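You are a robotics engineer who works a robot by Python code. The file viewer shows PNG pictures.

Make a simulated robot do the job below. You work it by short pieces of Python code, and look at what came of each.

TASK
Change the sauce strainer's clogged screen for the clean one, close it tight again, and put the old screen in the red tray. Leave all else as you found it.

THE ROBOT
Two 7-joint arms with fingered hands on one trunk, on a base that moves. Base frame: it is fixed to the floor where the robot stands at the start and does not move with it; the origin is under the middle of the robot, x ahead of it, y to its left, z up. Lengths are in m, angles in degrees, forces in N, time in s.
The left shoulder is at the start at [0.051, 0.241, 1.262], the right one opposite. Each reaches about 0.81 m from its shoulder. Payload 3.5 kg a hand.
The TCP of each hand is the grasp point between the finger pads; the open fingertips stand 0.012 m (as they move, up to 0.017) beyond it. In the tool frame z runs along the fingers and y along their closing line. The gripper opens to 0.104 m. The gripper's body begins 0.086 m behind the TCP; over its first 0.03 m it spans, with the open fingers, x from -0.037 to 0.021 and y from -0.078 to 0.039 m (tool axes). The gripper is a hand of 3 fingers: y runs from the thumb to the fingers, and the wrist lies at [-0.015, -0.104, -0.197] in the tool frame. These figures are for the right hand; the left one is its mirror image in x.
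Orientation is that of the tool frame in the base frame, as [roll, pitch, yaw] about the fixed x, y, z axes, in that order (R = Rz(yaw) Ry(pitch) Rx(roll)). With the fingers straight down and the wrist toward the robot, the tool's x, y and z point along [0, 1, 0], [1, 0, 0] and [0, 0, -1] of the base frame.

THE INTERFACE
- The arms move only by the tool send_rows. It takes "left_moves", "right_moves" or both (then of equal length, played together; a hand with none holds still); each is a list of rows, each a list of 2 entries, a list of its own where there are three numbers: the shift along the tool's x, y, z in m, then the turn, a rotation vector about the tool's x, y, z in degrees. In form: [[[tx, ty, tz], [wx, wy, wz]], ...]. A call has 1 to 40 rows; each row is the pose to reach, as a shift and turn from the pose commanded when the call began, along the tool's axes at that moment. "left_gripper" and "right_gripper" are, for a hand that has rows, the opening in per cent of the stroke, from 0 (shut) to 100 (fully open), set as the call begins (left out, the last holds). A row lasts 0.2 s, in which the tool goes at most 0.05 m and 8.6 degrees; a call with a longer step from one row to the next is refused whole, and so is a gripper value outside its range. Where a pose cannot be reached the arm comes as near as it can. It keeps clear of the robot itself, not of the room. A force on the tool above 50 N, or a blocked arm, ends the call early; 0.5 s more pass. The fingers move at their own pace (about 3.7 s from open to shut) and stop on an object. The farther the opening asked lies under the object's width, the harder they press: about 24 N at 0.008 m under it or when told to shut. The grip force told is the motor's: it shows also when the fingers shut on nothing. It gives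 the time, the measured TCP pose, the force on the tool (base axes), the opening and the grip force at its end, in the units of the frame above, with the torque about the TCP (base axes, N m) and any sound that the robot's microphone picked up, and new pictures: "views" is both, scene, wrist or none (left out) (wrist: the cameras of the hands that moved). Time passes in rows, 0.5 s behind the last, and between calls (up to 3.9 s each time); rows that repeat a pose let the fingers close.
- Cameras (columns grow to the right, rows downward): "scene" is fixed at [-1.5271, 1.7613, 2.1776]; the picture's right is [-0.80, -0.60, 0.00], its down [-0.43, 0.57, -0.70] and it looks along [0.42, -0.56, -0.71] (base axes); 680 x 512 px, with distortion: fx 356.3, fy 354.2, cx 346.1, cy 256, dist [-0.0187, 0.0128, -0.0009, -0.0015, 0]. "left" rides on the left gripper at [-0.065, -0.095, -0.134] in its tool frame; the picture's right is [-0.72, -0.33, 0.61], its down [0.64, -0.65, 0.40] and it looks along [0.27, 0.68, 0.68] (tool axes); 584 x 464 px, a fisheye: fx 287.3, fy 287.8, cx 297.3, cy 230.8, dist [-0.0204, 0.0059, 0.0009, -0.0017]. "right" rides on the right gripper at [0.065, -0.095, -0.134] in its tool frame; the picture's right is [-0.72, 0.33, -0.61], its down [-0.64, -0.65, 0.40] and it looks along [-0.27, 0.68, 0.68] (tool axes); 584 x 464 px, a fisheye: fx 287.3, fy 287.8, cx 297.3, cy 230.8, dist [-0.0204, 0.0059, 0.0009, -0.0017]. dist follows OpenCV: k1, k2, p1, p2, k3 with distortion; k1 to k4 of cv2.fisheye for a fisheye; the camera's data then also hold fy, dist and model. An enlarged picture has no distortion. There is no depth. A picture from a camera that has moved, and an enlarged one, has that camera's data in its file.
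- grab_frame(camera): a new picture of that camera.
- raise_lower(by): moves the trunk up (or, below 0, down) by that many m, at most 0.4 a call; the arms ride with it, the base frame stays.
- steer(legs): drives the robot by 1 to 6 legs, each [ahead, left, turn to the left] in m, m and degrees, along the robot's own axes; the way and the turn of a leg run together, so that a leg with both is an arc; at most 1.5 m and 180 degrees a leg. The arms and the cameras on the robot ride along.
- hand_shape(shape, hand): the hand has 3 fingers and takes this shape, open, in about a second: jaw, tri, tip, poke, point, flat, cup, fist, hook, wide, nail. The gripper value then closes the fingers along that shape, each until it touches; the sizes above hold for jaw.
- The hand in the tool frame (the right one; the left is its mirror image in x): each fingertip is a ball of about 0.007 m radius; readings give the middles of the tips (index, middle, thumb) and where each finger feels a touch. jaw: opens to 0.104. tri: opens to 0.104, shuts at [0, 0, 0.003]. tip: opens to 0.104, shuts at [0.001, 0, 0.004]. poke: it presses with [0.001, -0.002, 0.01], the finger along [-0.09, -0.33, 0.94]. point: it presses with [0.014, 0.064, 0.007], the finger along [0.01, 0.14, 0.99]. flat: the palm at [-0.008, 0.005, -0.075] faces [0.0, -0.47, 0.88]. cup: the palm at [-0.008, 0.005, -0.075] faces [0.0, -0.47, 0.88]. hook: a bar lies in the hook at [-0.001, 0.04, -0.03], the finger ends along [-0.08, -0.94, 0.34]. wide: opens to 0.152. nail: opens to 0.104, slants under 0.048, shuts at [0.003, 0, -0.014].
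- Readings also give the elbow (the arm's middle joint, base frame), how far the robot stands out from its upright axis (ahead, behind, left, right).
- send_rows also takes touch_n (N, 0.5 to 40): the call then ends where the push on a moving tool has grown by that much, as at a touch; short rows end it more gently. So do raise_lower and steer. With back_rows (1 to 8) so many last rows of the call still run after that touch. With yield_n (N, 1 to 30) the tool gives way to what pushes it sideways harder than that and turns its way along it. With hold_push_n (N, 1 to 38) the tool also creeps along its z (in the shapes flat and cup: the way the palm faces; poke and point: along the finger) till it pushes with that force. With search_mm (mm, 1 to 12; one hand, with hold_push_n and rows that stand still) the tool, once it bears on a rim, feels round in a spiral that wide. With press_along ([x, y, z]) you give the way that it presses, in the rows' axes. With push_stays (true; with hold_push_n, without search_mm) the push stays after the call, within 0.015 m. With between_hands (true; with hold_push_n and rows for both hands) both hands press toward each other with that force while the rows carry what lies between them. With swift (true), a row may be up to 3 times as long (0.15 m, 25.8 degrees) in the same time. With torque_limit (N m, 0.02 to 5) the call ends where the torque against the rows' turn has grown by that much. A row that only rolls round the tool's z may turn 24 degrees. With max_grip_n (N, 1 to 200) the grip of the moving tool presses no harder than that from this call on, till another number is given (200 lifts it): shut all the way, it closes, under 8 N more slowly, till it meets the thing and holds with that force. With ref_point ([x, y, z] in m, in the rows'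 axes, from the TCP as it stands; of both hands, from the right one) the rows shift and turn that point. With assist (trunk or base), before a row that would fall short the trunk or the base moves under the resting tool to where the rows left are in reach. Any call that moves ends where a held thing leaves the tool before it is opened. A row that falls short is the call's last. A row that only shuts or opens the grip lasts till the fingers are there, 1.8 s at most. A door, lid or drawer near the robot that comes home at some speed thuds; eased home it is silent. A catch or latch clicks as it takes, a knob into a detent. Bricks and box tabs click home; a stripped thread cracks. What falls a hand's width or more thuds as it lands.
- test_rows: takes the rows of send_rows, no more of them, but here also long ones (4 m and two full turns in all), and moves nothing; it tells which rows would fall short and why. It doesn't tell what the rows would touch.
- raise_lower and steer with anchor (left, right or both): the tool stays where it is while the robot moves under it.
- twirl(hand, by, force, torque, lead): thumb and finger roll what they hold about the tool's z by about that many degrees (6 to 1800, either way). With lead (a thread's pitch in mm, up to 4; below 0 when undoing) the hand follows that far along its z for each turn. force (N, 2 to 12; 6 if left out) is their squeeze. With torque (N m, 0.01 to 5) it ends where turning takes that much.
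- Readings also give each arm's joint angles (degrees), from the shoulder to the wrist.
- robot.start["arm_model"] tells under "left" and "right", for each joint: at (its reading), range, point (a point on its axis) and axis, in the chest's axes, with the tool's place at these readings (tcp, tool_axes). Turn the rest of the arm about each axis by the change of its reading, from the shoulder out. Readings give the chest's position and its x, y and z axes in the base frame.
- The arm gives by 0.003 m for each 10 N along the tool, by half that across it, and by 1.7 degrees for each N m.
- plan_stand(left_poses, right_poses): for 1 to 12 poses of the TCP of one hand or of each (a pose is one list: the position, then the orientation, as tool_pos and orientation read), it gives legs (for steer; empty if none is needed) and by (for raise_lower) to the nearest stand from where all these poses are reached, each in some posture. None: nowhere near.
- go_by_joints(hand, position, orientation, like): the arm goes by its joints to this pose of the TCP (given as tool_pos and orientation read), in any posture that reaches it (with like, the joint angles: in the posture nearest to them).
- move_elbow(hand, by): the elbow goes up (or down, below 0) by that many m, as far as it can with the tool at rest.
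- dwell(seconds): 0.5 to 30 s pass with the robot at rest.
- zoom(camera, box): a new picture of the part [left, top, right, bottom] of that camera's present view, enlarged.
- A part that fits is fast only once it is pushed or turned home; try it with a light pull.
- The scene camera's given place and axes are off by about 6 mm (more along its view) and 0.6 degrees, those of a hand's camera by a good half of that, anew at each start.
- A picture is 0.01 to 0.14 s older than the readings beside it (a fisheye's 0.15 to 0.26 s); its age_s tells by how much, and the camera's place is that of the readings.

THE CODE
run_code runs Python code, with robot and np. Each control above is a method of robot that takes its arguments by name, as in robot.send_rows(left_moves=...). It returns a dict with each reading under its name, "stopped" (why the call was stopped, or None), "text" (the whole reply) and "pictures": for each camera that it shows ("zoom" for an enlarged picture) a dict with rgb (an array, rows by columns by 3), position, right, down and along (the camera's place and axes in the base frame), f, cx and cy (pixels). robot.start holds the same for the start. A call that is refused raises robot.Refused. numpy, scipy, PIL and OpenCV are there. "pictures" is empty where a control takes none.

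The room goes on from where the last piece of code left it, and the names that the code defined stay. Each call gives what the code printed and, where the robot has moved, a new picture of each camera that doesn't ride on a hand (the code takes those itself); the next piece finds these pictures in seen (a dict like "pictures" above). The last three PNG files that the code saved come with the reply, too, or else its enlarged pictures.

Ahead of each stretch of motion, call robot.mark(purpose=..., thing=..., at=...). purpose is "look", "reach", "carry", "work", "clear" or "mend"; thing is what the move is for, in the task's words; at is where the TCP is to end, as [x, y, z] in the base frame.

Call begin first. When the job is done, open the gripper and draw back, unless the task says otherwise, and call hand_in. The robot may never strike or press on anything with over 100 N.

Request:
begin()

```text
The code runs in /workdir/runs/start0.
t: 0.0
left_tool_pos: [0.5433, 0.2154, 1.093]
left_orientation: [-180.0, 0.0, 89.9]
left_contact_force: [-0.1, 0.3, 0.3]
left_moment: [-0.03, 0.02, -0.01]
left_finger_gap: 0.1039
left_grip_force: 0.0
left_shape: jaw
left_fingertips: [[-0.0064, 0.0582, 0.004], [0.0113, 0.0586, 0.0037], [0.0009, -0.059, 0.0019]]
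left_joint angles: [50.5, 16.4, -15.7, 107.8, 19.3, -110.8, 20.9]
left_elbow: [0.2788, 0.3189, 1.078]
right_tool_pos: [0.5119, -0.1925, 1.1045]
right_orientation: [-180.0, 0.0, 89.9]
right_contact_force: [-0.9, -0.5, -0.4]
right_moment: [0.01, 0.0, -0.01]
right_finger_gap: 0.1035
right_grip_force: 0.0
right_shape: jaw
right_fingertips: [[0.0065, 0.0579, 0.0034], [-0.011, 0.0601, 0.0044], [0.0005, -0.0594, 0.0011]]
right_joint angles: [55.3, 25.9, -28.3, 115.1, 31.4, -111.8, 38.0]
right_elbow: [0.2792, -0.3603, 1.1035]
trunk travel left (down, up): [-0.358, 0.396]
robot x, y, heading: [0.0031, -0.0009, -0.0]
stands out: [0.619, 0.24, 0.382, 0.431]
chest position: [0.0308, 0.0001, 1.2641]
chest axes: [[0.9963, 0.0, -0.0856], [0.0, 1.0, 0.0], [0.0856, 0.0, 0.9963]]
at 0 s; pictures: scene
```

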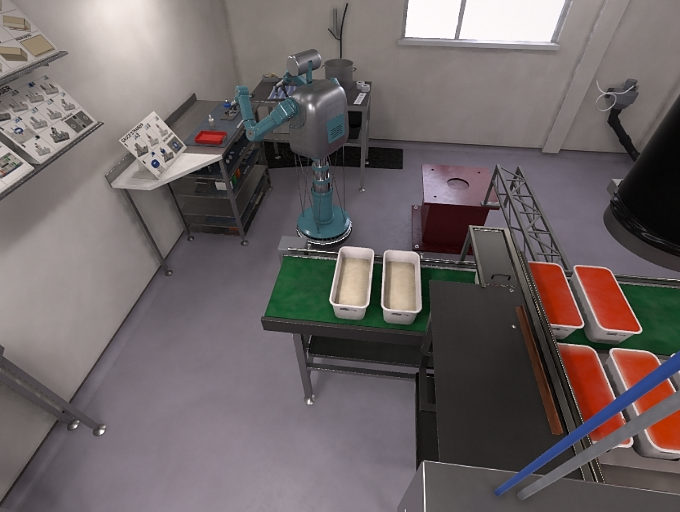

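```python
from PIL import Image
import json
def save(p,name):
    Image.fromarray(p['rgb']).save(name)
print(robot.start.keys())
r=robot.zoom(camera='scene',box=[150,70,290,175]); save(r['pictures']['zoom'],'z1.png')
r=robot.grab_frame(camera='left'); save(r['pictures']['left'],'l.png'); print({k:v for k,v in r['pictures']['left'].items() if k!='rgb'})
r=robot.grab_frame(camera='right'); save(r['pictures']['right'],'r.png'); print({k:v for k,v in r['pictures']['right'].items() if k!='rgb'})
```

```text
dict_keys(['stopped', 'text', 't', 'left_tool_pos', 'left_orientation', 'left_contact_force', 'left_moment', 'left_finger_gap', 'left_grip_force', 'left_shape', 'left_fingertips', 'left_joint angles', 'left_elbow', 'right_tool_pos', 'right_orientation', 'right_contact_force', 'right_moment', 'right_finger_gap', 'right_grip_force', 'right_shape', 'right_fingertips', 'right_joint angles', 'right_elbow', 'trunk travel left (down, up)', 'robot x, y, heading', 'stands out', 'chest position', 'chest axes', 'pictures', 'arm_model'])
{'position': array([0.448 , 0.15  , 1.2276]), 'right': array([-0.326 , -0.7191, -0.6136]), 'down': array([-0.653 ,  0.6407, -0.4039]), 'along': array([ 0.6836,  0.269 , -0.6785]), 'f': 287.3, 'cx': 297.3, 'cy': 230.8, 'fy': 287.8, 'dist': array([-0.0204,  0.0059,  0.0009, -0.0017]), 'model': 'fisheye', 'age_s': 0.188}
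{'position': array([ 0.4168, -0.1272,  1.2372]), 'right': array([ 0.3262, -0.7182,  0.6146]), 'down': array([-0.6527, -0.6414, -0.4032]), 'along': array([ 0.6837, -0.2696, -0.6781]), 'f': 287.3, 'cx': 297.3, 'cy': 230.8, 'fy': 287.8, 'dist': array([-0.0204,  0.0059,  0.0009, -0.0017]), 'model': 'fisheye', 'age_s': 0.243}
at 0 s; pictures: z1.png, l.png, r.png
```

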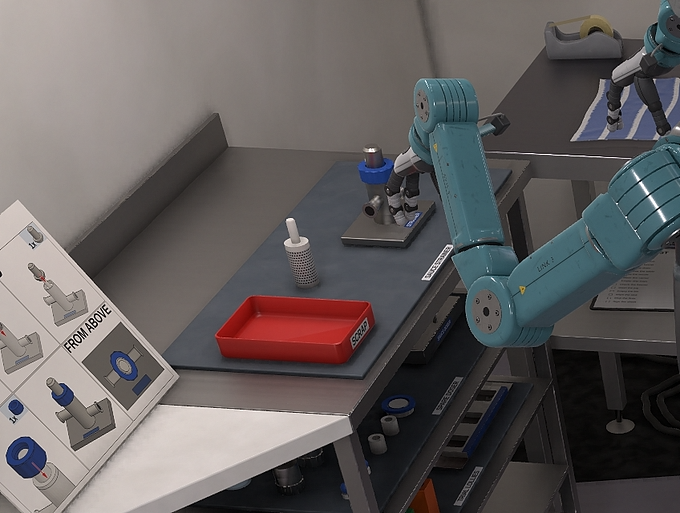

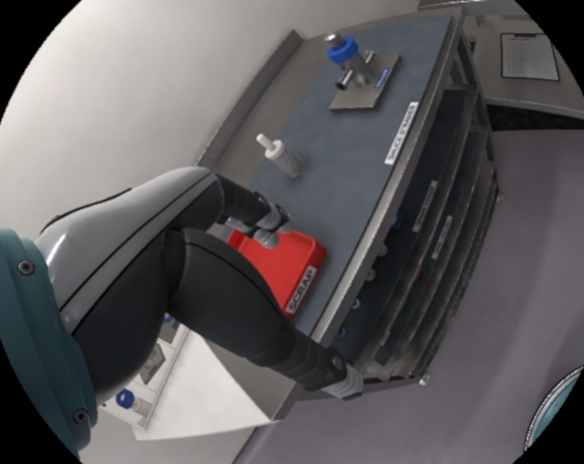

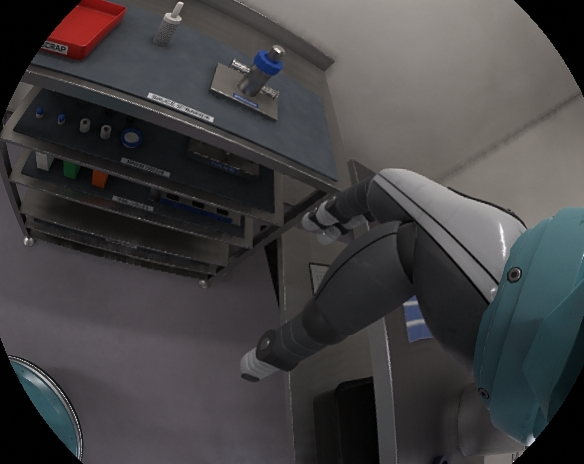

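```python
r=robot.zoom(camera='scene',box=[112,108,200,180]); save(r['pictures']['zoom'],'z1.png')
r=robot.zoom(camera='left',box=[305,20,415,120]); save(r['pictures']['zoom'],'z2.png'); zl=r['pictures']['zoom']
r=robot.zoom(camera='right',box=[195,30,305,125]); save(r['pictures']['zoom'],'z3.png'); zr=r['pictures']['zoom']
print({k:v for k,v in zl.items() if k!='rgb'}, zl['rgb'].shape)
```

```text
{'position': array([0.448 , 0.15  , 1.2276]), 'right': array([-0.326 , -0.7191, -0.6136]), 'down': array([-0.653 ,  0.6407, -0.4039]), 'along': array([ 0.6836,  0.269 , -0.6785]), 'f': 998.0, 'cx': 0.7, 'cy': 989.4, 'age_s': 0.188} (584, 584, 3)
at 0 s; pictures: z1.png, z2.png, z3.png
```

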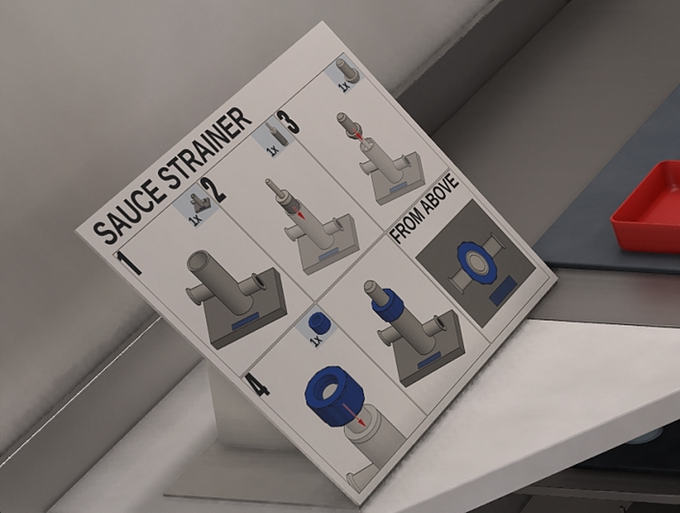

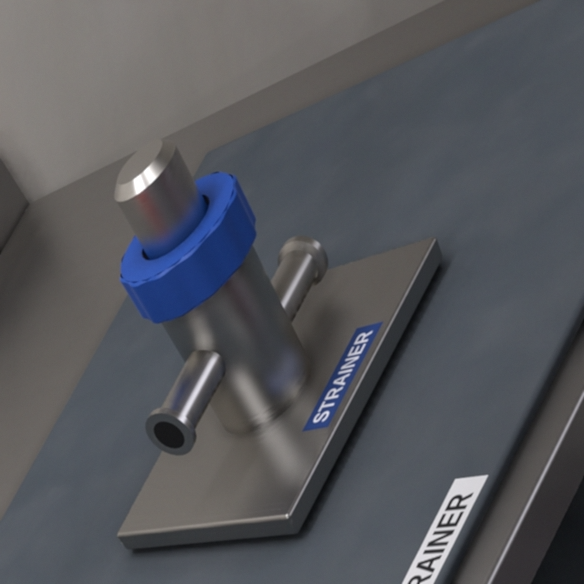

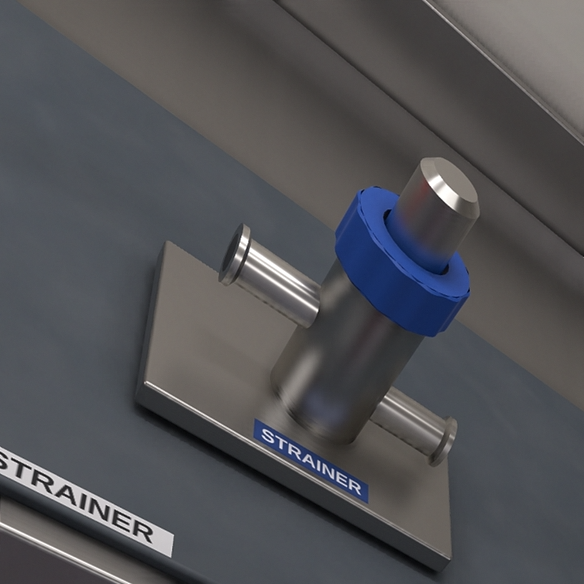

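```python
r=robot.zoom(camera='scene',box=[138,112,173,147]); save(r['pictures']['zoom'],'z1.png')
r=robot.zoom(camera='scene',box=[143,137,183,174]); save(r['pictures']['zoom'],'z2.png')
r=robot.zoom(camera='right',box=[135,0,200,55]); save(r['pictures']['zoom'],'z3.png'); zr2=r['pictures']['zoom']
```

```text
at 0 s; pictures: z1.png, z2.png, z3.png
```

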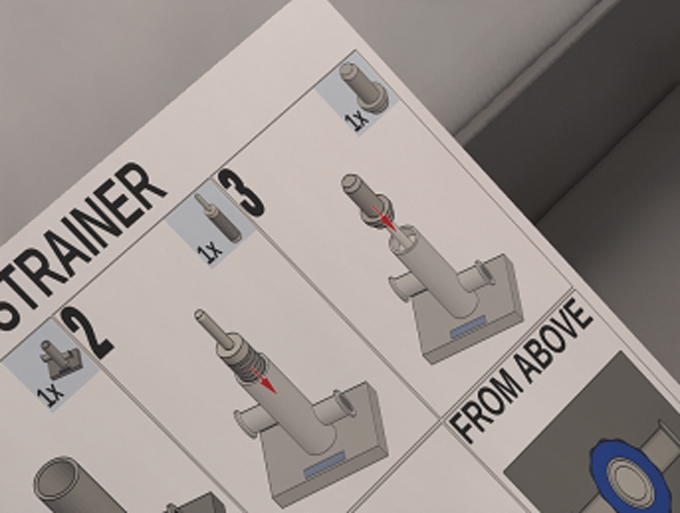

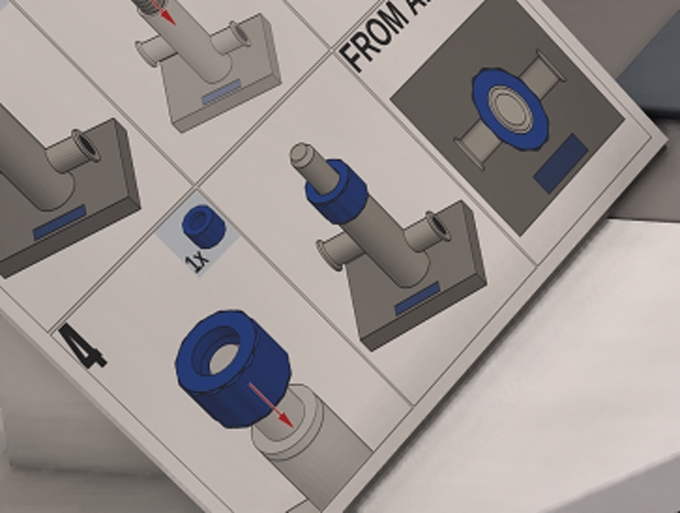

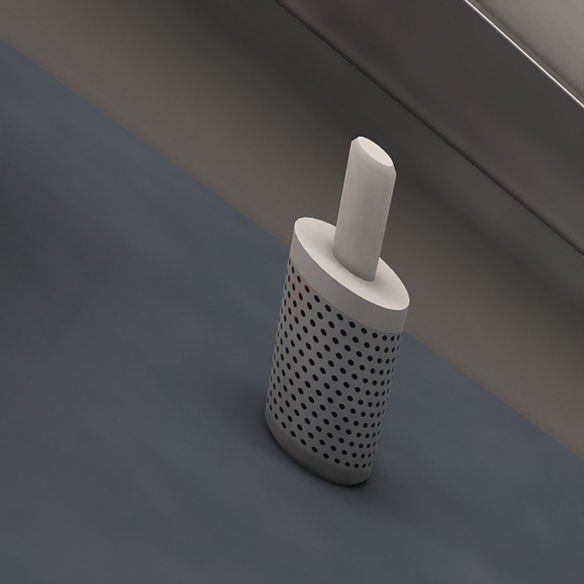

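```python
import cv2
from scipy.spatial.transform import Rotation as Rot
def ray(p,u,v):
    fx=p['f']; fy=p.get('fy',fx)
    if 'dist' in p and p.get('dist') is not None:
        K=np.array([[fx,0,p['cx']],[0,fy,p['cy']],[0,0,1.]])
        pt=np.array([[[u,v]]],float)
        if p.get('model')=='fisheye': xy=cv2.fisheye.undistortPoints(pt,K,np.array(p['dist'],float))[0,0]
        else: xy=cv2.undistortPoints(pt,K,np.array(p['dist'],float))[0,0]
    else: xy=[(u-p['cx'])/fx,(v-p['cy'])/fy]
    d=xy[0]*np.array(p['right'])+xy[1]*np.array(p['down'])+np.array(p['along'])
    return np.array(p['position'],float), d/np.linalg.norm(d)
def proj(p,X):
    X=np.atleast_2d(X)-np.array(p['position'])
    C=np.stack([X@np.array(p['right']),X@np.array(p['down']),X@np.array(p['along'])],1)
    fx=p['f']; fy=p.get('fy',fx)
    K=np.array([[fx,0,p['cx']],[0,fy,p['cy']],[0,0,1.]])
    if p.get('dist') is not None:
        if p.get('model')=='fisheye': return cv2.fisheye.projectPoints(C[None],np.zeros(3),np.zeros(3),K,np.array(p['dist'],float))[0][0]
        return cv2.projectPoints(C,np.zeros(3),np.zeros(3),K,np.array(p['dist'],float))[0][:,0]
    return np.stack([fx*C[:,0]/C[:,2]+p['cx'],fy*C[:,1]/C[:,2]+p['cy']],1)
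def tri(*obs):
    A=np.zeros((3,3));b=np.zeros(3);rs=[]
    for p,u,v in obs:
        o,d=ray(p,u,v);M=np.eye(3)-np.outer(d,d);A+=M;b+=M@o;rs.append((o,M))
    X=np.linalg.solve(A,b)
    return X.round(4),[round(float(np.linalg.norm(M@(X-o))),4) for o,M in rs]
def onz(p,u,v,z):
    o,d=ray(p,u,v); return (o+d*(z-o[2])/d[2]).round(4)
np.set_printoptions(suppress=True,precision=4)
print('plug top',tri((zl,139,170),(zr,449,180)))
print('plate near-left',tri((zl,290,516),(zr,146,382)))
print('plate far-left',tri((zl,118,535),(zr,167,241)))
print('plate near-right',tri((zl,436,239),(zr,449,563)))
r=robot.zoom(camera='left',box=[240,120,320,190]); zl2=r['pictures']['zoom']; save(zl2,'z1.png')
r=robot.zoom(camera='scene',box=[190,90,250,150]); zs=r['pictures']['zoom']; save(zs,'z2.png')
r=robot.zoom(camera='left',box=[215,200,345,330]); zl3=r['pictures']['zoom']; save(zl3,'z3.png')
print(robot.start['arm_model'])
```

```text
plug top (array([ 0.956 , -0.0045,  1.0389]), [0.0018, 0.0018])
plate near-left (array([0.8695, 0.036 , 0.9174]), [0.0013, 0.0013])
plate far-left (array([0.9696, 0.0907, 0.9144]), [0.0003, 0.0003])
plate near-right (array([ 0.9424, -0.1023,  0.9189]), [0.0009, 0.0009])
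{'left': {'at': [50.52, 16.38, -15.73, 107.76, 19.3, -110.77, 20.91], 'range': [[-66.0, 170.0], [-23.0, 147.0], [-147.0, 147.0], [2.0, 144.0], [-164.0, 164.0], [-115.0, 115.0], [-172.0, 172.0]], 'point': [[0.02, 0.1735, 0.0], [0.02, 0.2405, 0.0], [0.087, 0.266, -0.0552], [0.2626, 0.3181, -0.164], [0.3256, 0.2938, -0.0991], [0.4038, 0.2306, 0.0613], [0.4405, 0.2306, 0.0204]], 'axis': [[0.0, -1.0, 0.0], [0.6358, 0.0, 0.7719], [-0.7405, -0.282, 0.6099], [0.0372, -0.9235, -0.3819], [-0.4131, 0.3338, -0.8473], [-0.2657, -0.9341, -0.2384], [-0.668, 0.0, 0.7442]], 'slides': [False, False, False, False, False, False, False], 'tcp': [0.5247, 0.2155, -0.1263], 'tool_axes': [[0.0, 1.0, 0.0], [0.9963, 0.0, 0.0856], [0.0856, 0.0, -0.9963]]}, 'right': {'at': [55.25, 25.93, -28.33, 115.07, 31.44, -111.84, 37.98], 'range': [[-66.0, 170.0], [-23.0, 147.0], [-147.0, 147.0], [2.0, 144.0], [-164.0, 164.0], [-115.0, 115.0], [-172.0, 172.0]], 'point': [[0.02, -0.1735, 0.0], [0.02, -0.2405, 0.0], [0.0869, -0.2801, -0.0464], [0.2622, -0.3601, -0.1372], [0.3159, -0.3154, -0.075], [0.3719, -0.2071, 0.0698], [0.4087, -0.2071, 0.0289]], 'axis': [[0.0, -1.0, 0.0], [-0.5699, 0.0, -0.8217], [0.739, -0.4373, -0.5126], [-0.0458, -0.7916, 0.6093], [0.2958, 0.5718, 0.7652], [0.4587, -0.7877, 0.4113], [0.6677, 0.0, -0.7444]], 'slides': [False, False, False, False, False, False, False], 'tcp': [0.4928, -0.1921, -0.1178], 'tool_axes': [[-0.0006, 1.0, -0.0005], [0.9964, 0.0007, 0.0853], [0.0853, -0.0005, -0.9964]]}}
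at 0 s; pictures: z1.png, z2.png, z3.png
```

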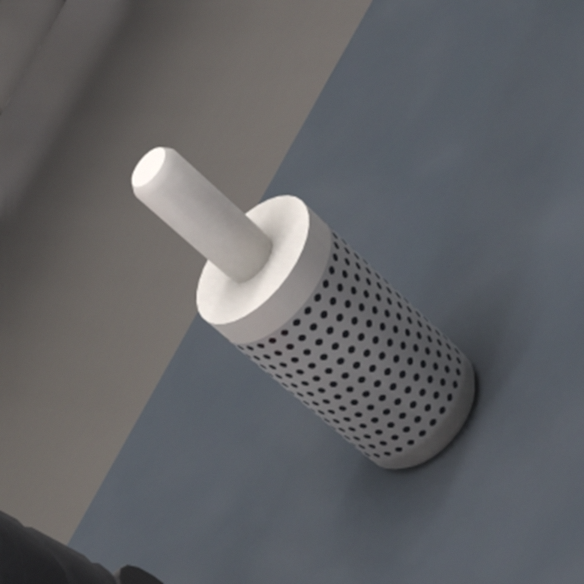

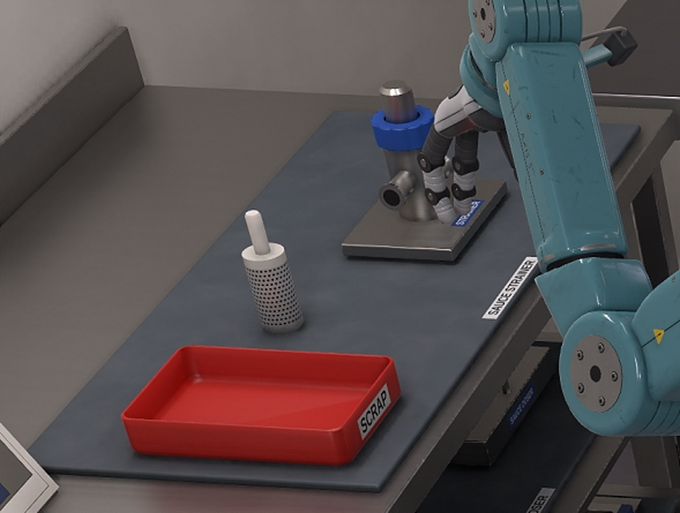

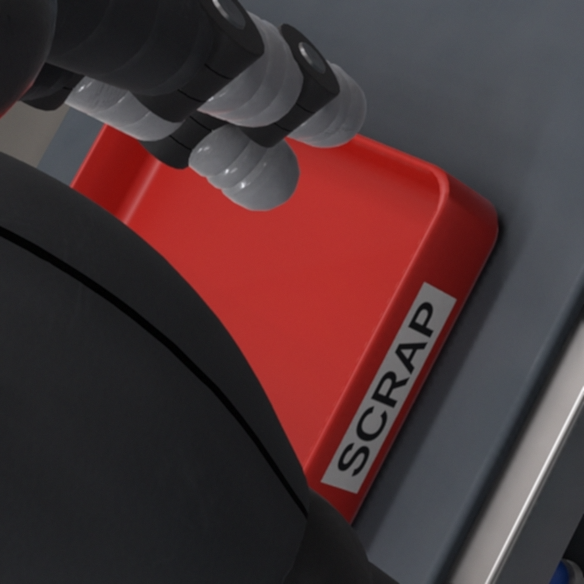

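```python
print('screen top',tri((zl2,150,167),(zr2,376,153)), tri((zl2,150,167),(zr2,376,153),(zs,252,213)))
print('screen shoulder',tri((zl2,252,260),(zr2,353,263)))
print('plug top',tri((zl,139,170),(zr,449,180),(zs,395,85)))
r=robot.zoom(camera='right',box=[20,0,150,100]); zr3=r['pictures']['zoom']; save(zr3,'z1.png')
r=robot.zoom(camera='right',box=[130,30,360,220]); zr4=r['pictures']['zoom']; save(zr4,'z2.png')
r=robot.zoom(camera='scene',box=[150,50,410,270]); zs2=r['pictures']['zoom']; save(zs2,'z3.png')
```

```text
screen top (array([0.9149, 0.2232, 1.0035]), [0.0002, 0.0002]) (array([0.9245, 0.2283, 0.9949]), [0.0051, 0.0042, 0.0075])
screen shoulder (array([0.9135, 0.2231, 0.9669]), [0.0006, 0.0006])
plug top (array([ 0.9823, -0.0018,  1.0248]), [0.0122, 0.0042, 0.0113])
at 0 s; pictures: z1.png, z2.png, z3.png
```

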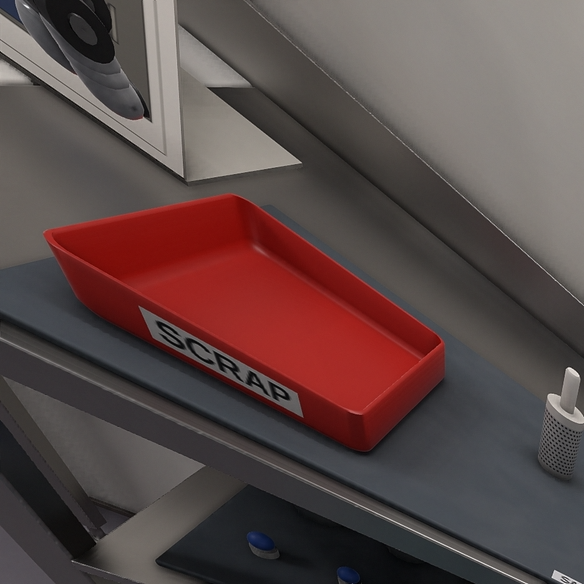

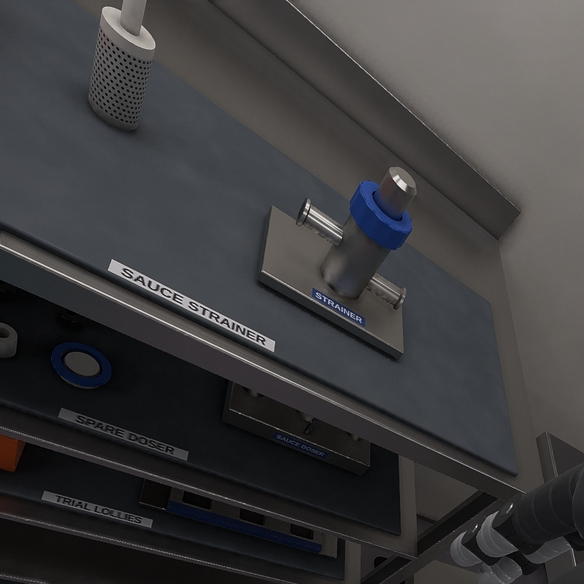

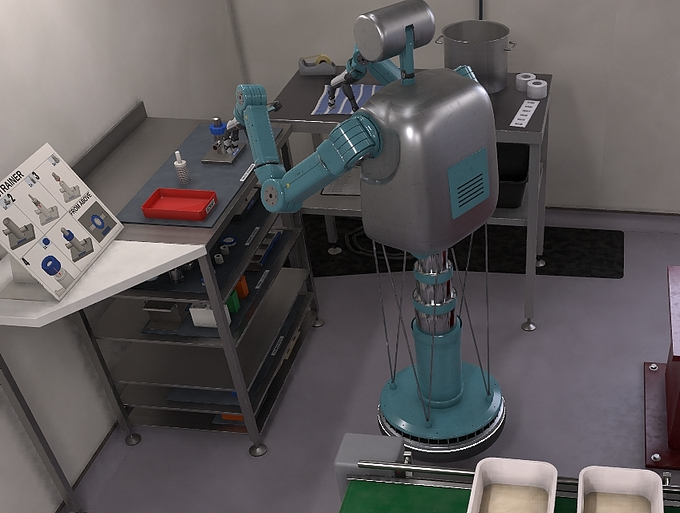

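```python
ZM=0.905
print('tray near-right top',tri((zl3,443,176),(zr3,367,418)))
for n,(u,v) in dict(nl=(47,233),fl=(233,196),fr=(441,339),nr=(367,418)).items(): print('tray',n,onz(zr3,u,v,0.938))
for n,(u,v) in dict(matfrontL=(0,228),matFR=(517,474),matBR=(492,303),edgeL=(0,246),edgeR=(520,497),splash=(497,238)).items(): print(n,onz(zr4,u,v,ZM))
print('screen bottom front',onz(zr2,305,470,ZM),onz(zl2,440,450,ZM))
for n,(u,v) in dict(legL=(258,449),legR=(318,322),sideleg=(529,325),sideleg2=(333,250),base=(441,415)).items(): print(n,onz(zs2,u,v,0.0))
for n,(u,v) in dict(corner=(205,246),sideFL=(272,118),sideFR=(541,133),sideBR=(551,75),tblR=(287,124)).items(): print(n,onz(zs2,u,v,0.9))
def width(p,a,b,X):
    o,d1=ray(p,*a);o,d2=ray(p,*b); return np.arccos(d1@d2)*np.linalg.norm(X-o)
S=np.array([0.956,-0.0045,1.0389])
print('plug',width(zr,(399,198),(468,234),S-[0,0,.015]),'nut',width(zr,(346,212),(464,305),S-[0,0,.04]),'body',width(zr,(318,292),(410,355),S-[0,0,.06]))
C=np.array([0.9145,0.2232,1.0035])
print('stem',width(zr2,(343,195),(390,208),C-[0,0,.02]),'scr',width(zr2,(279,330),(392,380),C-[0,0,.06]))
def circ(c,rad,n=48):
    a=np.linspace(0,2*np.pi,n,endpoint=False); return np.array(c)+rad*np.stack([np.cos(a),np.sin(a),0*a],1)
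def overlay(p,circles,name,pts=[],scale=1):
    im=np.ascontiguousarray(p['rgb']).copy()
    if scale!=1: im=cv2.resize(im,None,fx=scale,fy=scale,interpolation=cv2.INTER_CUBIC)
    for c,rad in circles:
        for q in proj(p,circ(c,rad)): cv2.circle(im,tuple(int(round(x)) for x in (q+0.5)*scale-0.5),1,(0,255,0),-1)
    for X in pts:
        q=proj(p,X)[0]; cv2.circle(im,tuple(int(round(x)) for x in (q+0.5)*scale-0.5),2,(255,0,255),-1)
    Image.fromarray(im).save(name)
cs=[((.956,-.0045,z),r_) for z,r_ in [(1.0389,.011),(1.005,.028),(.985,.028),(.917,.022)]]
overlay(zl,cs,'z1.png');overlay(zr,cs,'z2.png')
overlay(zr2,[((.9145,.2232,z),r_) for z,r_ in [(1.0035,.005),(.967,.016),(.905,.016)]],'z3.png')
```

```text
tray near-right top (array([0.7227, 0.2549, 0.9223]), [0.0041, 0.0041])
tray nl [0.6476 0.363  0.938 ]
tray fl [0.8055 0.4501 0.938 ]
tray fr [0.8757 0.337  0.938 ]
tray nr [0.7129 0.2385 0.938 ]
matfrontL [0.7116 0.1391 0.905 ]
matFR [ 0.9586 -0.2935  0.905 ]
matBR [ 1.2492 -0.14    0.905 ]
edgeL [0.6995 0.1275 0.905 ]
edgeR [ 0.9275 -0.3092  0.905 ]
splash [ 1.4557 -0.0749  0.905 ]
screen bottom front [0.8838 0.2052 0.905 ] [0.8794 0.2221 0.905 ]
legL [0.5705 0.4564 0.    ]
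legR [ 0.9891 -0.2824  0.    ]
sideleg [ 0.2035 -0.8387  0.    ]
sideleg2 [ 1.3817 -0.7799  0.    ]
base [ 0.1315 -0.1184  0.    ]
corner [0.5052 0.4841 0.9   ]
sideFL [ 1.0531 -0.2911  0.9   ]
sideFR [ 0.1518 -0.7923  0.9   ]
sideBR [ 0.446  -1.2975  0.9   ]
tblR [ 0.966  -0.2865  0.9   ]
plug 0.031225111228548617 nut 0.059885259984747745 body 0.04651969270658347
stem 0.01519536888739657 scr 0.038423154658252676
at 0 s; pictures: z1.png, z2.png, z3.png
```

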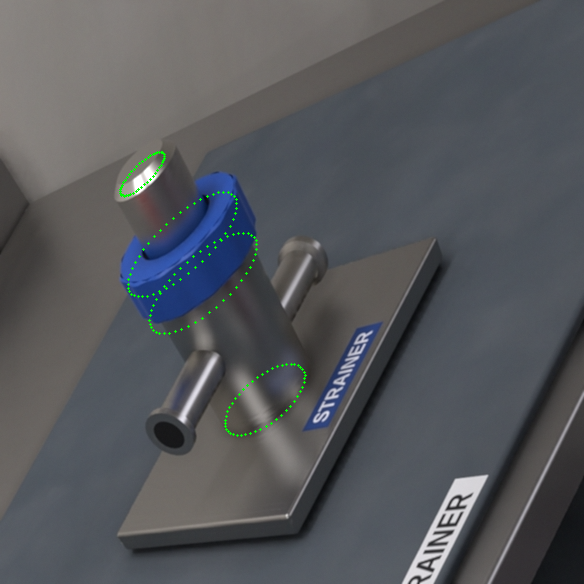

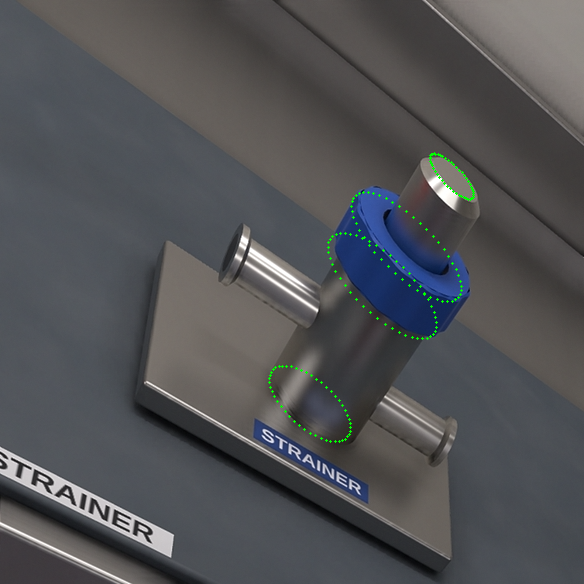

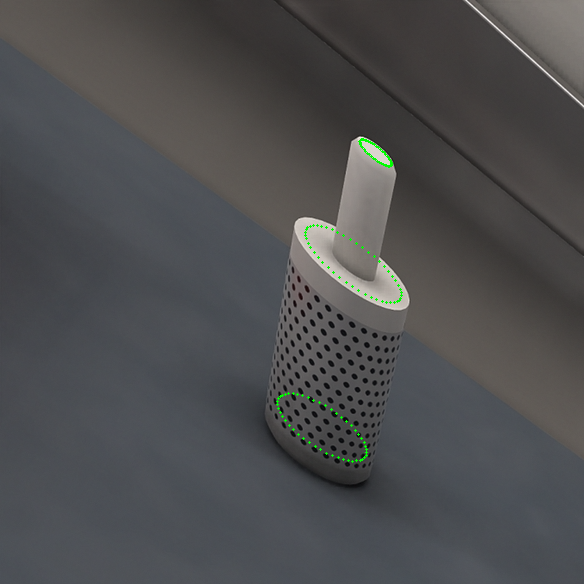

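```python
from scipy.optimize import least_squares
AM=robot.start['arm_model']
def fk(hand,q):
    m=AM[hand];R=np.eye(3);t=np.zeros(3);pts=[]
    for i in range(7):
        p=np.array(m['point'][i]);a=np.array(m['axis'][i]);a=a/np.linalg.norm(a)
        pts.append(R@p+t)
        Ri=Rot.from_rotvec(a*np.radians(q[i]-m['at'][i])).as_matrix()
        t=R@(p-Ri@p)+t;R=R@Ri
    return R@np.array(m['tcp'])+t, R@np.array(m['tool_axes']).T, pts
def Rdown(h):  # h: heading of the tool's y (thumb->fingers)
    return Rot.from_euler('xyz',[180,0,90+h],degrees=True).as_matrix()
def ik(hand,P,R,q0=None):
    m=AM[hand];lo,hi=np.array(m['range']).T
    q0=np.clip(np.array(m['at'] if q0 is None else q0,float),lo+3.1,hi-3.1)
    def f(q):
        p,Rr,_=fk(hand,q)
        return np.r_[(p-P)*100,Rot.from_matrix(Rr@R.T).as_rotvec()*20,(q-q0)*0.0015]
    s=least_squares(f,q0,bounds=(lo+3,hi-3),max_nfev=60)
    return s.x,np.linalg.norm(s.fun[:6])
Cax=np.array(robot.start['chest axes']).T; Cp=np.array(robot.start['chest position'])
print(fk('right',AM['right']['at'])[1], Cax.T@Rdown(0))
for up in [0,0.12,0.22]:
  for a,b in [(0.48,-0.1),(0.55,-0.1),(0.5,-0.02)]:
    P=Cax.T@(np.array([a,b,1.0])-Cp-[0,0,up])
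    res={}
    for sgn in (1,-1):
        q=None
        for h in range(20,20+sgn*200,sgn*20):
            q,e=ik('right',P,Cax.T@Rdown(h),q)
            if e>0.1:break
            res[h]=q
    print(up,a,b,min(res) if res else None,max(res) if res else None)
    for h in (-40,20,80,120):
        if h in res: print('    ',h,res[h].round(0),(Cax@fk('right',res[h])[2][3]+Cp+[0,0,up]).round(2))
```

```text
[[-0.0006  0.9964  0.0853]
 [ 1.      0.0007 -0.0005]
 [-0.0005  0.0853 -0.9964]] [[ 0.      0.9963  0.0856]
 [ 1.     -0.     -0.    ]
 [ 0.      0.0856 -0.9963]]
0 0.48 -0.1 -120 200
     -40 [  80.   20.  -86.  105.   44. -112.  117.] [ 0.33 -0.32  1.19]
     20 [ 43.  23. -39. 117.  28. -94.  31.] [ 0.24 -0.34  1.05]
     80 [ 51.  25. -36.  96.  71. -88. -35.] [ 0.27 -0.35  1.08]
     120 [  62.   17.  -40.   72.   83. -105.  -75.] [ 0.31 -0.31  1.12]
0 0.55 -0.1 -40 120
     -40 [  46.   -7.  -31.   88.  -21. -112.   59.] [ 0.27 -0.19  1.06]
     20 [ 50.  18. -38.  99.  30. -87.  23.] [ 0.27 -0.32  1.07]
     80 [ 59.  17. -35.  73.  69. -88. -47.] [ 0.3  -0.31  1.11]
     120 [  76.    5.  -40.   34.   76. -104.  -96.] [ 0.34 -0.25  1.18]
0 0.5 -0.02 -20 140
     20 [ 49.  11. -47. 105.  22. -94.  34.] [ 0.28 -0.28  1.06]
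     80 [ 56.  13. -42.  86.  65. -85. -32.] [ 0.3  -0.29  1.09]
     120 [  68.    4.  -44.   57.   79. -100.  -77.] [ 0.33 -0.24  1.14]
0.12 0.48 -0.1 -60 160
     -40 [  31.    3.  -43.   95.  -18. -106.   74.] [ 0.2  -0.23  1.12]
     20 [ 32.  25. -45. 106.  19. -74.  30.] [ 0.2  -0.35  1.14]
     80 [ 45.  27. -47.  85.  71. -70. -45.] [ 0.24 -0.36  1.18]
     120 [ 57.  17. -51.  60.  83. -91. -89.] [ 0.29 -0.3   1.21]
0.12 0.55 -0.1 -80 100
     -40 [ 41.  -1. -40.  77. -15. -97.  74.] [ 0.24 -0.22  1.15]
     20 [ 40.  19. -43.  89.  24. -69.  22.] [ 0.24 -0.32  1.16]
     80 [ 53.  16. -42.  60.  71. -73. -59.] [ 0.29 -0.31  1.2 ]
0.12 0.5 -0.02 -60 120
     -40 [  38.   -9.  -48.   77.  -19. -103.   81.] [ 0.23 -0.17  1.15]
     20 [ 39.  12. -52.  94.  14. -75.  34.] [ 0.23 -0.28  1.14]
     80 [ 50.  15. -51.  75.  66. -68. -42.] [ 0.27 -0.3   1.19]
     120 [ 63.   1. -52.  41.  80. -87. -92.] [ 0.32 -0.22  1.24]
0.22 0.48 -0.1 -100 120
     -40 [ 24.  -1. -40.  79. -25. -87.  79.] [ 0.17 -0.22  1.2 ]
     20 [ 27.  22. -48.  90.  14. -56.  29.] [ 0.18 -0.33  1.22]
     80 [ 43.  23. -54.  68.  75. -57. -59.] [ 0.24 -0.34  1.27]
     120 [  56.    7.  -56.   32.   84.  -80. -109.] [ 0.3  -0.25  1.31]
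0.22 0.55 -0.1 -60 80
     -40 [ 37.  -5. -38.  58. -21. -78.  79.] [ 0.23 -0.19  1.24]
     20 [ 36.  15. -46.  71.  20. -51.  20.] [ 0.22 -0.3   1.24]
     80 [ 54.   7. -42.  32.  74. -62. -80.] [ 0.29 -0.26  1.3 ]
0.22 0.5 -0.02 -60 100
     -40 [ 34. -13. -45.  58. -25. -85.  88.] [ 0.21 -0.15  1.24]
     20 [ 34.   9. -54.  78.   9. -57.  34.] [ 0.21 -0.27  1.23]
     80 [ 48.   9. -56.  55.  71. -55. -57.] [ 0.27 -0.27  1.27]
at 0 s; pictures: none, as the robot has not moved
```

```python
H=27.6
def hv(h): return np.array([np.cos(np.radians(h)),np.sin(np.radians(h)),0.])
A_,B_=hv(H),hv(H+90)
S=np.array([0.956,-0.0045,1.0])
stand=S-0.48*A_+0.08*B_
d=stand[:2]-np.array([0.0031,-0.0009]); th=np.radians(H)
V=np.array([[np.sin(th),-(1-np.cos(th))],[1-np.cos(th),np.sin(th)]])/th
leg=np.linalg.solve(V,d); print(stand,leg)
for nm,(a,b,z,h) in dict(strainer=(.48,-.08,1.02,-45),above=(.48,-.08,1.14,-45),screen=(.55,.14,.99,-45),tray=(.49,.33,.99,-20)).items():
    q,e=ik('left',Cax.T@(np.array([a,b,z])-Cp-[0,0,0.1]),Cax.T@Rdown(h)); print(nm,q.round(0),round(e,3))
def show(r,hands=('left','right')):
    global last
    last=r
    print('t',r['t'],'stopped',r['stopped'])
    for h in hands:
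        print(h,r[h+'_tool_pos'],r[h+'_orientation'],'F',r[h+'_contact_force'],'M',r[h+'_moment'],'gap',r[h+'_finger_gap'],'grip',r[h+'_grip_force'])
robot.mark(purpose='reach',thing='sauce strainer',at=[float(x) for x in (stand+0.51*A_-0.19*B_+[0,0,0.2])])
r=robot.raise_lower(by=0.10); show(r)
r=robot.steer(legs=[[float(leg[0]),float(leg[1]),H]]); show(r); print(r['text'])
pl=robot.grab_frame(camera='left')['pictures']['left']; save(pl,'l.png')
pr=robot.grab_frame(camera='right')['pictures']['right']; save(pr,'r.png')
```

```text
[ 0.4936 -0.156   1.    ] [ 0.4436 -0.2702]
strainer [ 39.  -5. -43.  87.  19. -78.   4.] 0.0
above [ 50.  -8. -39.  94.  24. -95.   8.] 0.0
screen [ 36.  14. -20.  84.  39. -75. -25.] 0.001
tray [ 16.  27.   3. 101.  39. -77. -16.] 0.001
t 1.8 stopped None
left [0.544, 0.215, 1.1927] [-179.9, 0.0, 89.9] F [0.5, -0.9, -0.3] M [0.01, 0.03, 0.01] gap 0.1039 grip 0.1
right [0.512, -0.191, 1.2038] [-179.9, 0.0, 89.9] F [0.5, 0.3, -1.5] M [0.02, 0.02, 0.01] gap 0.1035 grip 0.0
t 4.9 stopped None
left [0.8789, 0.2863, 1.1942] [-179.9, -0.1, 117.2] F [0.1, 0.2, 0.3] M [0.03, 0.0, -0.02] gap 0.1039 grip 0.0
right [1.0387, -0.0904, 1.2041] [180.0, 0.1, 117.2] F [-0.2, -1.0, 0.8] M [-0.01, -0.01, -0.01] gap 0.1035 grip 0.0
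t: 4.9
left_tool_pos: [0.8789, 0.2863, 1.1942]
left_orientation: [-179.9, -0.1, 117.2]
left_contact_force: [0.1, 0.2, 0.3]
left_moment: [0.03, 0.0, -0.02]
left_finger_gap: 0.1039
left_grip_force: 0.0
left_shape: jaw
left_fingertips: [[-0.0064, 0.0582, 0.004], [0.0113, 0.0586, 0.0037], [0.0009, -0.059, 0.0019]]
left_joint angles: [49.2, 15.1, -15.6, 103.1, 18.1, -108.2, 19.2]
left_elbow: [0.5891, 0.2464, 1.1845]
right_tool_pos: [1.0387, -0.0904, 1.2041]
right_orientation: [180.0, 0.1, 117.2]
right_contact_force: [-0.2, -1.0, 0.8]
right_moment: [-0.01, -0.01, -0.01]
right_finger_gap: 0.1035
right_grip_force: 0.0
right_shape: jaw
right_fingertips: [[0.0065, 0.0579, 0.0034], [-0.011, 0.0601, 0.0044], [0.0005, -0.0594, 0.0011]]
right_joint angles: [51.8, 21.6, -25.2, 110.6, 26.7, -111.3, 32.4]
right_elbow: [0.8905, -0.3306, 1.201]
trunk travel left (down, up): [-0.459, 0.295]
robot x, y, heading: [0.493, -0.1506, 27.2]
stands out: [0.618, 0.24, 0.376, 0.408]
chest position: [0.5065, -0.1464, 1.3649]
chest axes: [[0.8886, 0.4573, -0.035], [-0.4576, 0.8892, -0.0004], [0.031, 0.0164, 0.9994]]
at 5 s; pictures: scene, l.png, r.png
```

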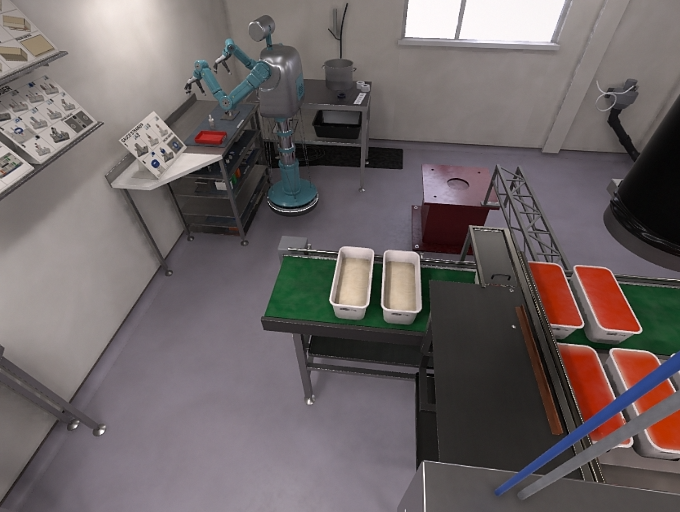

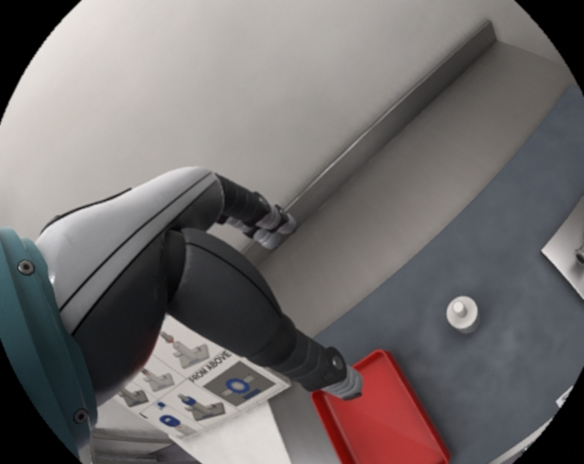

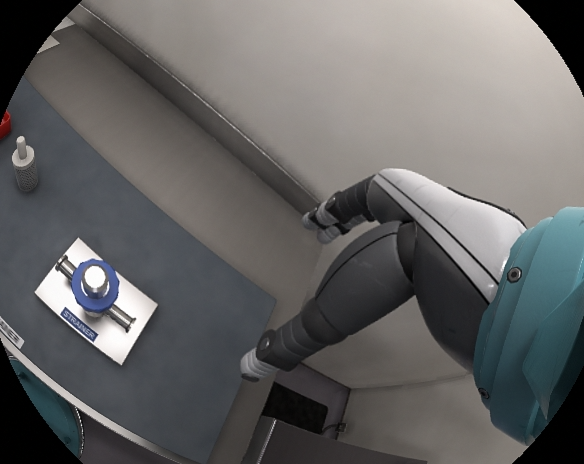

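```python
def look(cam,X,half,N=700,up=None):
    """enlarged picture round X, rewarped to a level pinhole camera aimed at X"""
    X=np.array(X,float)
    p=robot.grab_frame(camera=cam)['pictures'][cam]
    o=np.array(p['position']);al=X-o;D=np.linalg.norm(al);al/=D
    if up is None: up=np.array([0,0,1.]) if abs(al[2])<0.93 else A_
    ri=np.cross(al,up);ri/=np.linalg.norm(ri);dn=np.cross(al,ri)
    a=np.linspace(0,2*np.pi,16)
    uv=proj(p,X+half*(np.outer(np.cos(a),ri)+np.outer(np.sin(a),dn)))
    Hh,W=p['rgb'].shape[:2]
    box=[int(max(0,uv[:,0].min())),int(max(0,uv[:,1].min())),int(min(W,uv[:,0].max()+1)),int(min(Hh,uv[:,1].max()+1))]
    z=robot.zoom(camera=cam,box=box)['pictures']['zoom']
    f=N/2/half*D
    v=dict(position=np.array(z['position']),right=ri,down=dn,along=al,f=f,cx=N/2,cy=N/2)
    uu,vv=np.meshgrid(np.arange(N),np.arange(N))
    d=((uu-N/2)/f)[...,None]*ri+((vv-N/2)/f)[...,None]*dn+al
    w=d@np.array(z['along'])
    mx=(z['f']*(d@np.array(z['right']))/w+z['cx']).astype(np.float32);my=(z.get('fy',z['f'])*(d@np.array(z['down']))/w+z['cy']).astype(np.float32)
    v['rgb']=cv2.remap(z['rgb'],mx,my,cv2.INTER_CUBIC); v['src']=z; v['cam']=cam
    return v
v1=look('right',[.956,-.0045,.98],.095,N=900); save(v1,'z1.png')
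v2=look('left',[.9145,.2232,.97],.04); save(v2,'z2.png')
v3=look('right',[.9145,.2232,.95],.06); save(v3,'z3.png')
print(v1['position'],v2['position'])
for n,(u,v) in dict(fl=(313,393),fr=(384,349),nr=(452,462)).items(): print('tray',n,onz(pl,u,v,0.928))
```

```text
[ 0.9234 -0.0752  1.3387] [0.824  0.1859 1.3286]
tray fl [0.7951 0.4641 0.928 ]
tray fr [0.8622 0.3411 0.928 ]
tray nr [0.6894 0.2408 0.928 ]
at 5 s; pictures: z1.png, z2.png, z3.png
```

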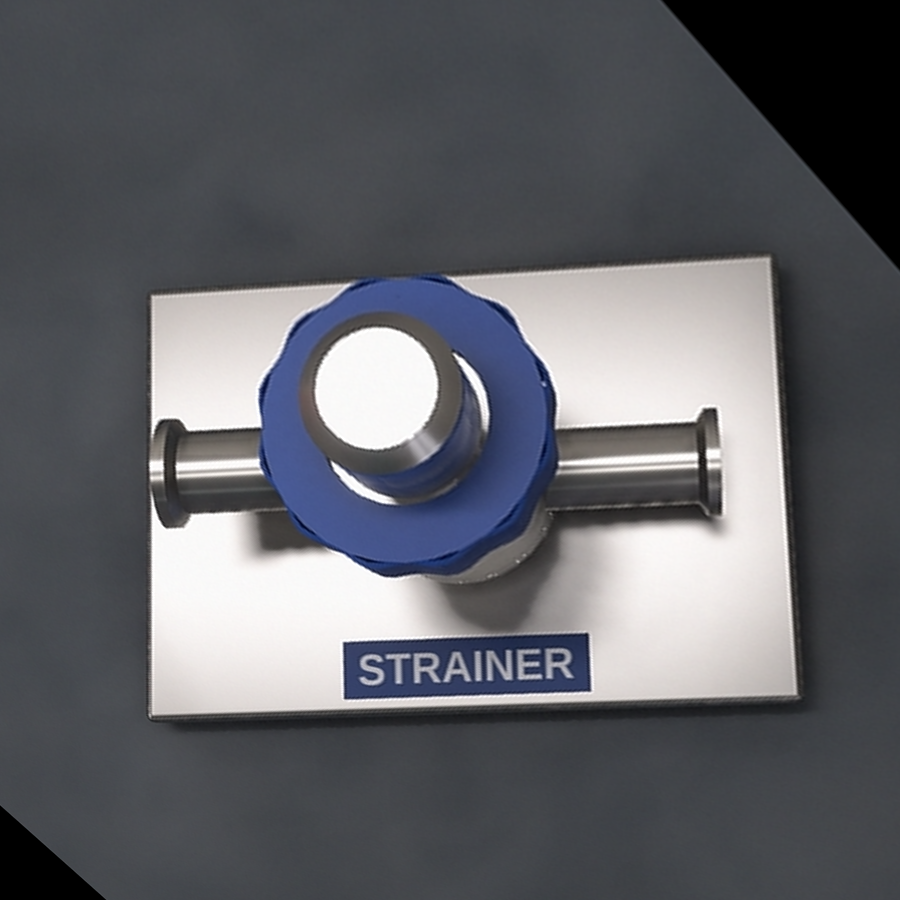

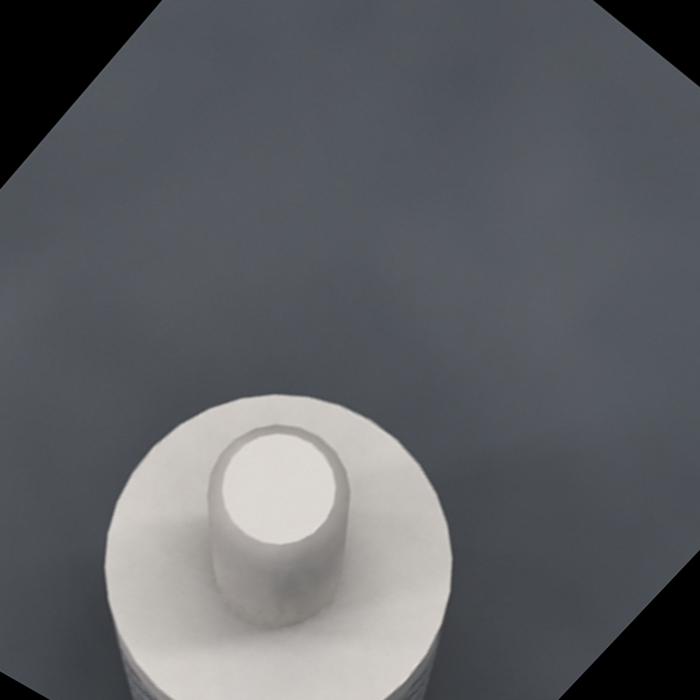

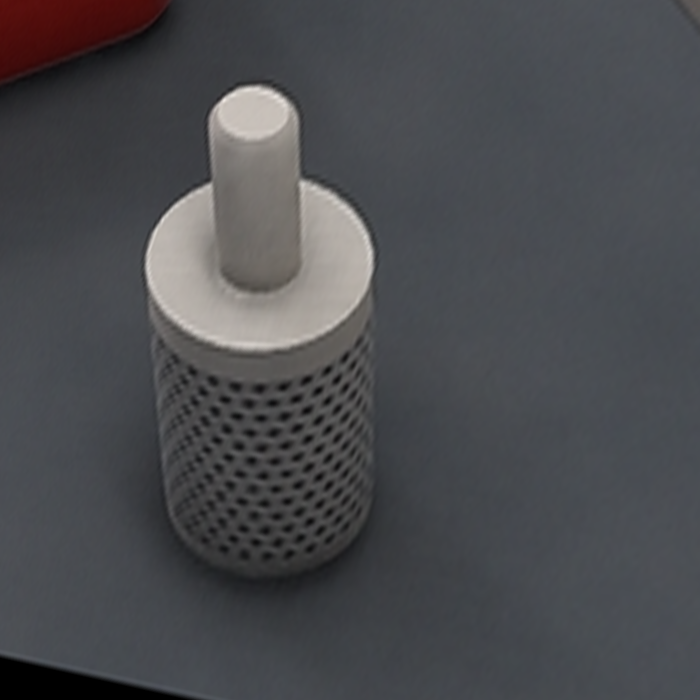

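```python
print('screen top',tri((v2,279,489),(v3,253,114)),tri((zr2,376,153),(v3,253,114)),tri((v2,279,489),(zl2,150,167)))
print('screen shoulder',tri((v2,279,566),(v3,260,263)))
print('plug',tri((v1,377,387),(zr,449,180)),tri((v1,377,387),(zl,139,170)))
OBS={'plug':[('right',v1,377,387),('right',zr,455,179),('left',zl,138,164)],
'stop':[('left',v2,279,489),('right',v3,253,114),('right',zr2,376,153),('left',zl2,149,167)],
'ssh':[('left',v2,279,566),('right',v3,260,263),('right',zr2,352,263),('left',zl2,252,260)],
'pnl':[('right',v1,151,716),('right',zr,146,382),('left',zl,290,516)],
'pfl':[('right',v1,152,295),('right',zr,167,241),('left',zl,118,535)],
'pnr':[('right',v1,798,696),('right',zr,449,563),('left',zl,436,239)]}
def corr(cam,p,x=None):
    x=CAL[cam] if x is None else x
    s=p.get('src',p);M=np.array([s['right'],s['down'],s['along']]).T
    Rw=Rot.from_rotvec(M@x[:3]).as_matrix()
    q=dict(p);q['position']=np.array(p['position'])+M@x[3:6]
    for k in('right','down','along'):q[k]=Rw@np.array(p[k])
    return q
def bundle(OBS,FIX=[]):
    names=list(OBS)
    x0=np.r_[np.zeros(12),np.concatenate([tri(*[o[1:] for o in OBS[n]])[0] for n in names])]
    def f(x):
        c={'left':x[:6],'right':x[6:12]};res=[]
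        for i,n in enumerate(names):
            X=x[12+3*i:15+3*i]
            for cam,p,u,v in OBS[n]:
                o,d=ray(corr(cam,p,c[cam]),u,v);e=X-o;D=np.linalg.norm(e);res+=list((e-d*(d@e))/(0.0003+0.0012*D))
        for cam,p,u,v,X in FIX:
            o,d=ray(corr(cam,p,c[cam]),u,v);e=X-o;res+=list((e-d*(d@e))/0.0007)
        for k in(0,6): res+=list(x[k:k+3]/np.radians(.3))+list(x[k+3:k+6]/.003)
        return np.array(res)
    s=least_squares(f,x0,x_scale=0.001)
    print('cost',s.cost,'L',np.degrees(s.x[:3]),s.x[3:6],'R',np.degrees(s.x[6:9]),s.x[9:12])
    P={n:s.x[12+3*i:15+3*i] for i,n in enumerate(names)}
    for n in P:print(n,P[n])
    return {'left':s.x[:6],'right':s.x[6:12]},P
CAL,PT=bundle(OBS)
```

```text
screen top (array([0.8941, 0.2207, 1.0089]), [0.0058, 0.0058]) (array([0.9005, 0.2161, 1.0121]), [0.0035, 0.0035]) (array([0.8868, 0.2183, 1.0172]), [0.0004, 0.0004])
screen shoulder (array([0.894 , 0.2204, 0.9729]), [0.0062, 0.0062])
plug (array([ 0.9554, -0.0017,  1.0377]), [0.0029, 0.0029]) (array([ 0.9538, -0.0017,  1.0424]), [0.0019, 0.0019])
cost 9.458823274449804 L [-0.222  -0.1445  0.0402] [ 0.0016 -0.0021  0.0051] R [ 0.2618 -0.2142 -0.3797] [-0.001   0.0021 -0.0075]
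plug [ 0.9475 -0.0006  1.0424]
stop [0.8903 0.2196 1.0135]
ssh [0.8901 0.2196 0.9775]
pnl [0.8614 0.0408 0.9212]
pfl [0.9548 0.0942 0.921 ]
pnr [ 0.9395 -0.0963  0.919 ]
at 5 s; pictures: none, as the robot has not moved
```

```python
def pose(hand,r=None):
    r=last if r is None else r
    return np.array(r[hand+'_tool_pos']),Rot.from_euler('xyz',r[hand+'_orientation'],degrees=True).as_matrix()
def tips(hand):
    P,R=pose(hand); return [P+R@np.array(t) for t in last[hand+'_fingertips']]
def ball(v,X,rad,im,col=(0,255,0)):
    q=proj(v,X)[0];D=np.linalg.norm(X-v['position'])
    cv2.circle(im,(int(round(q[0])),int(round(q[1]))),int(round(rad/D*v['f'])),col,1)
rows=[];TV={}
for hand in('left','right'):
    T=tips(hand);ims=[]
    for k,X in enumerate([(T[0]+T[1])/2,T[2]]):
        v=look(hand,X,.025,N=500);im=v['rgb'].copy();TV[hand,k]=v
        for t in T: ball(v,t,.007,im); ball(corr(hand,v),t,.007,im,(255,0,255))
        ims.append(im)
    rows.append(np.hstack(ims))
Image.fromarray(np.vstack(rows)).save('z1.png')
```

```text
at 5 s; pictures: z1.png
```

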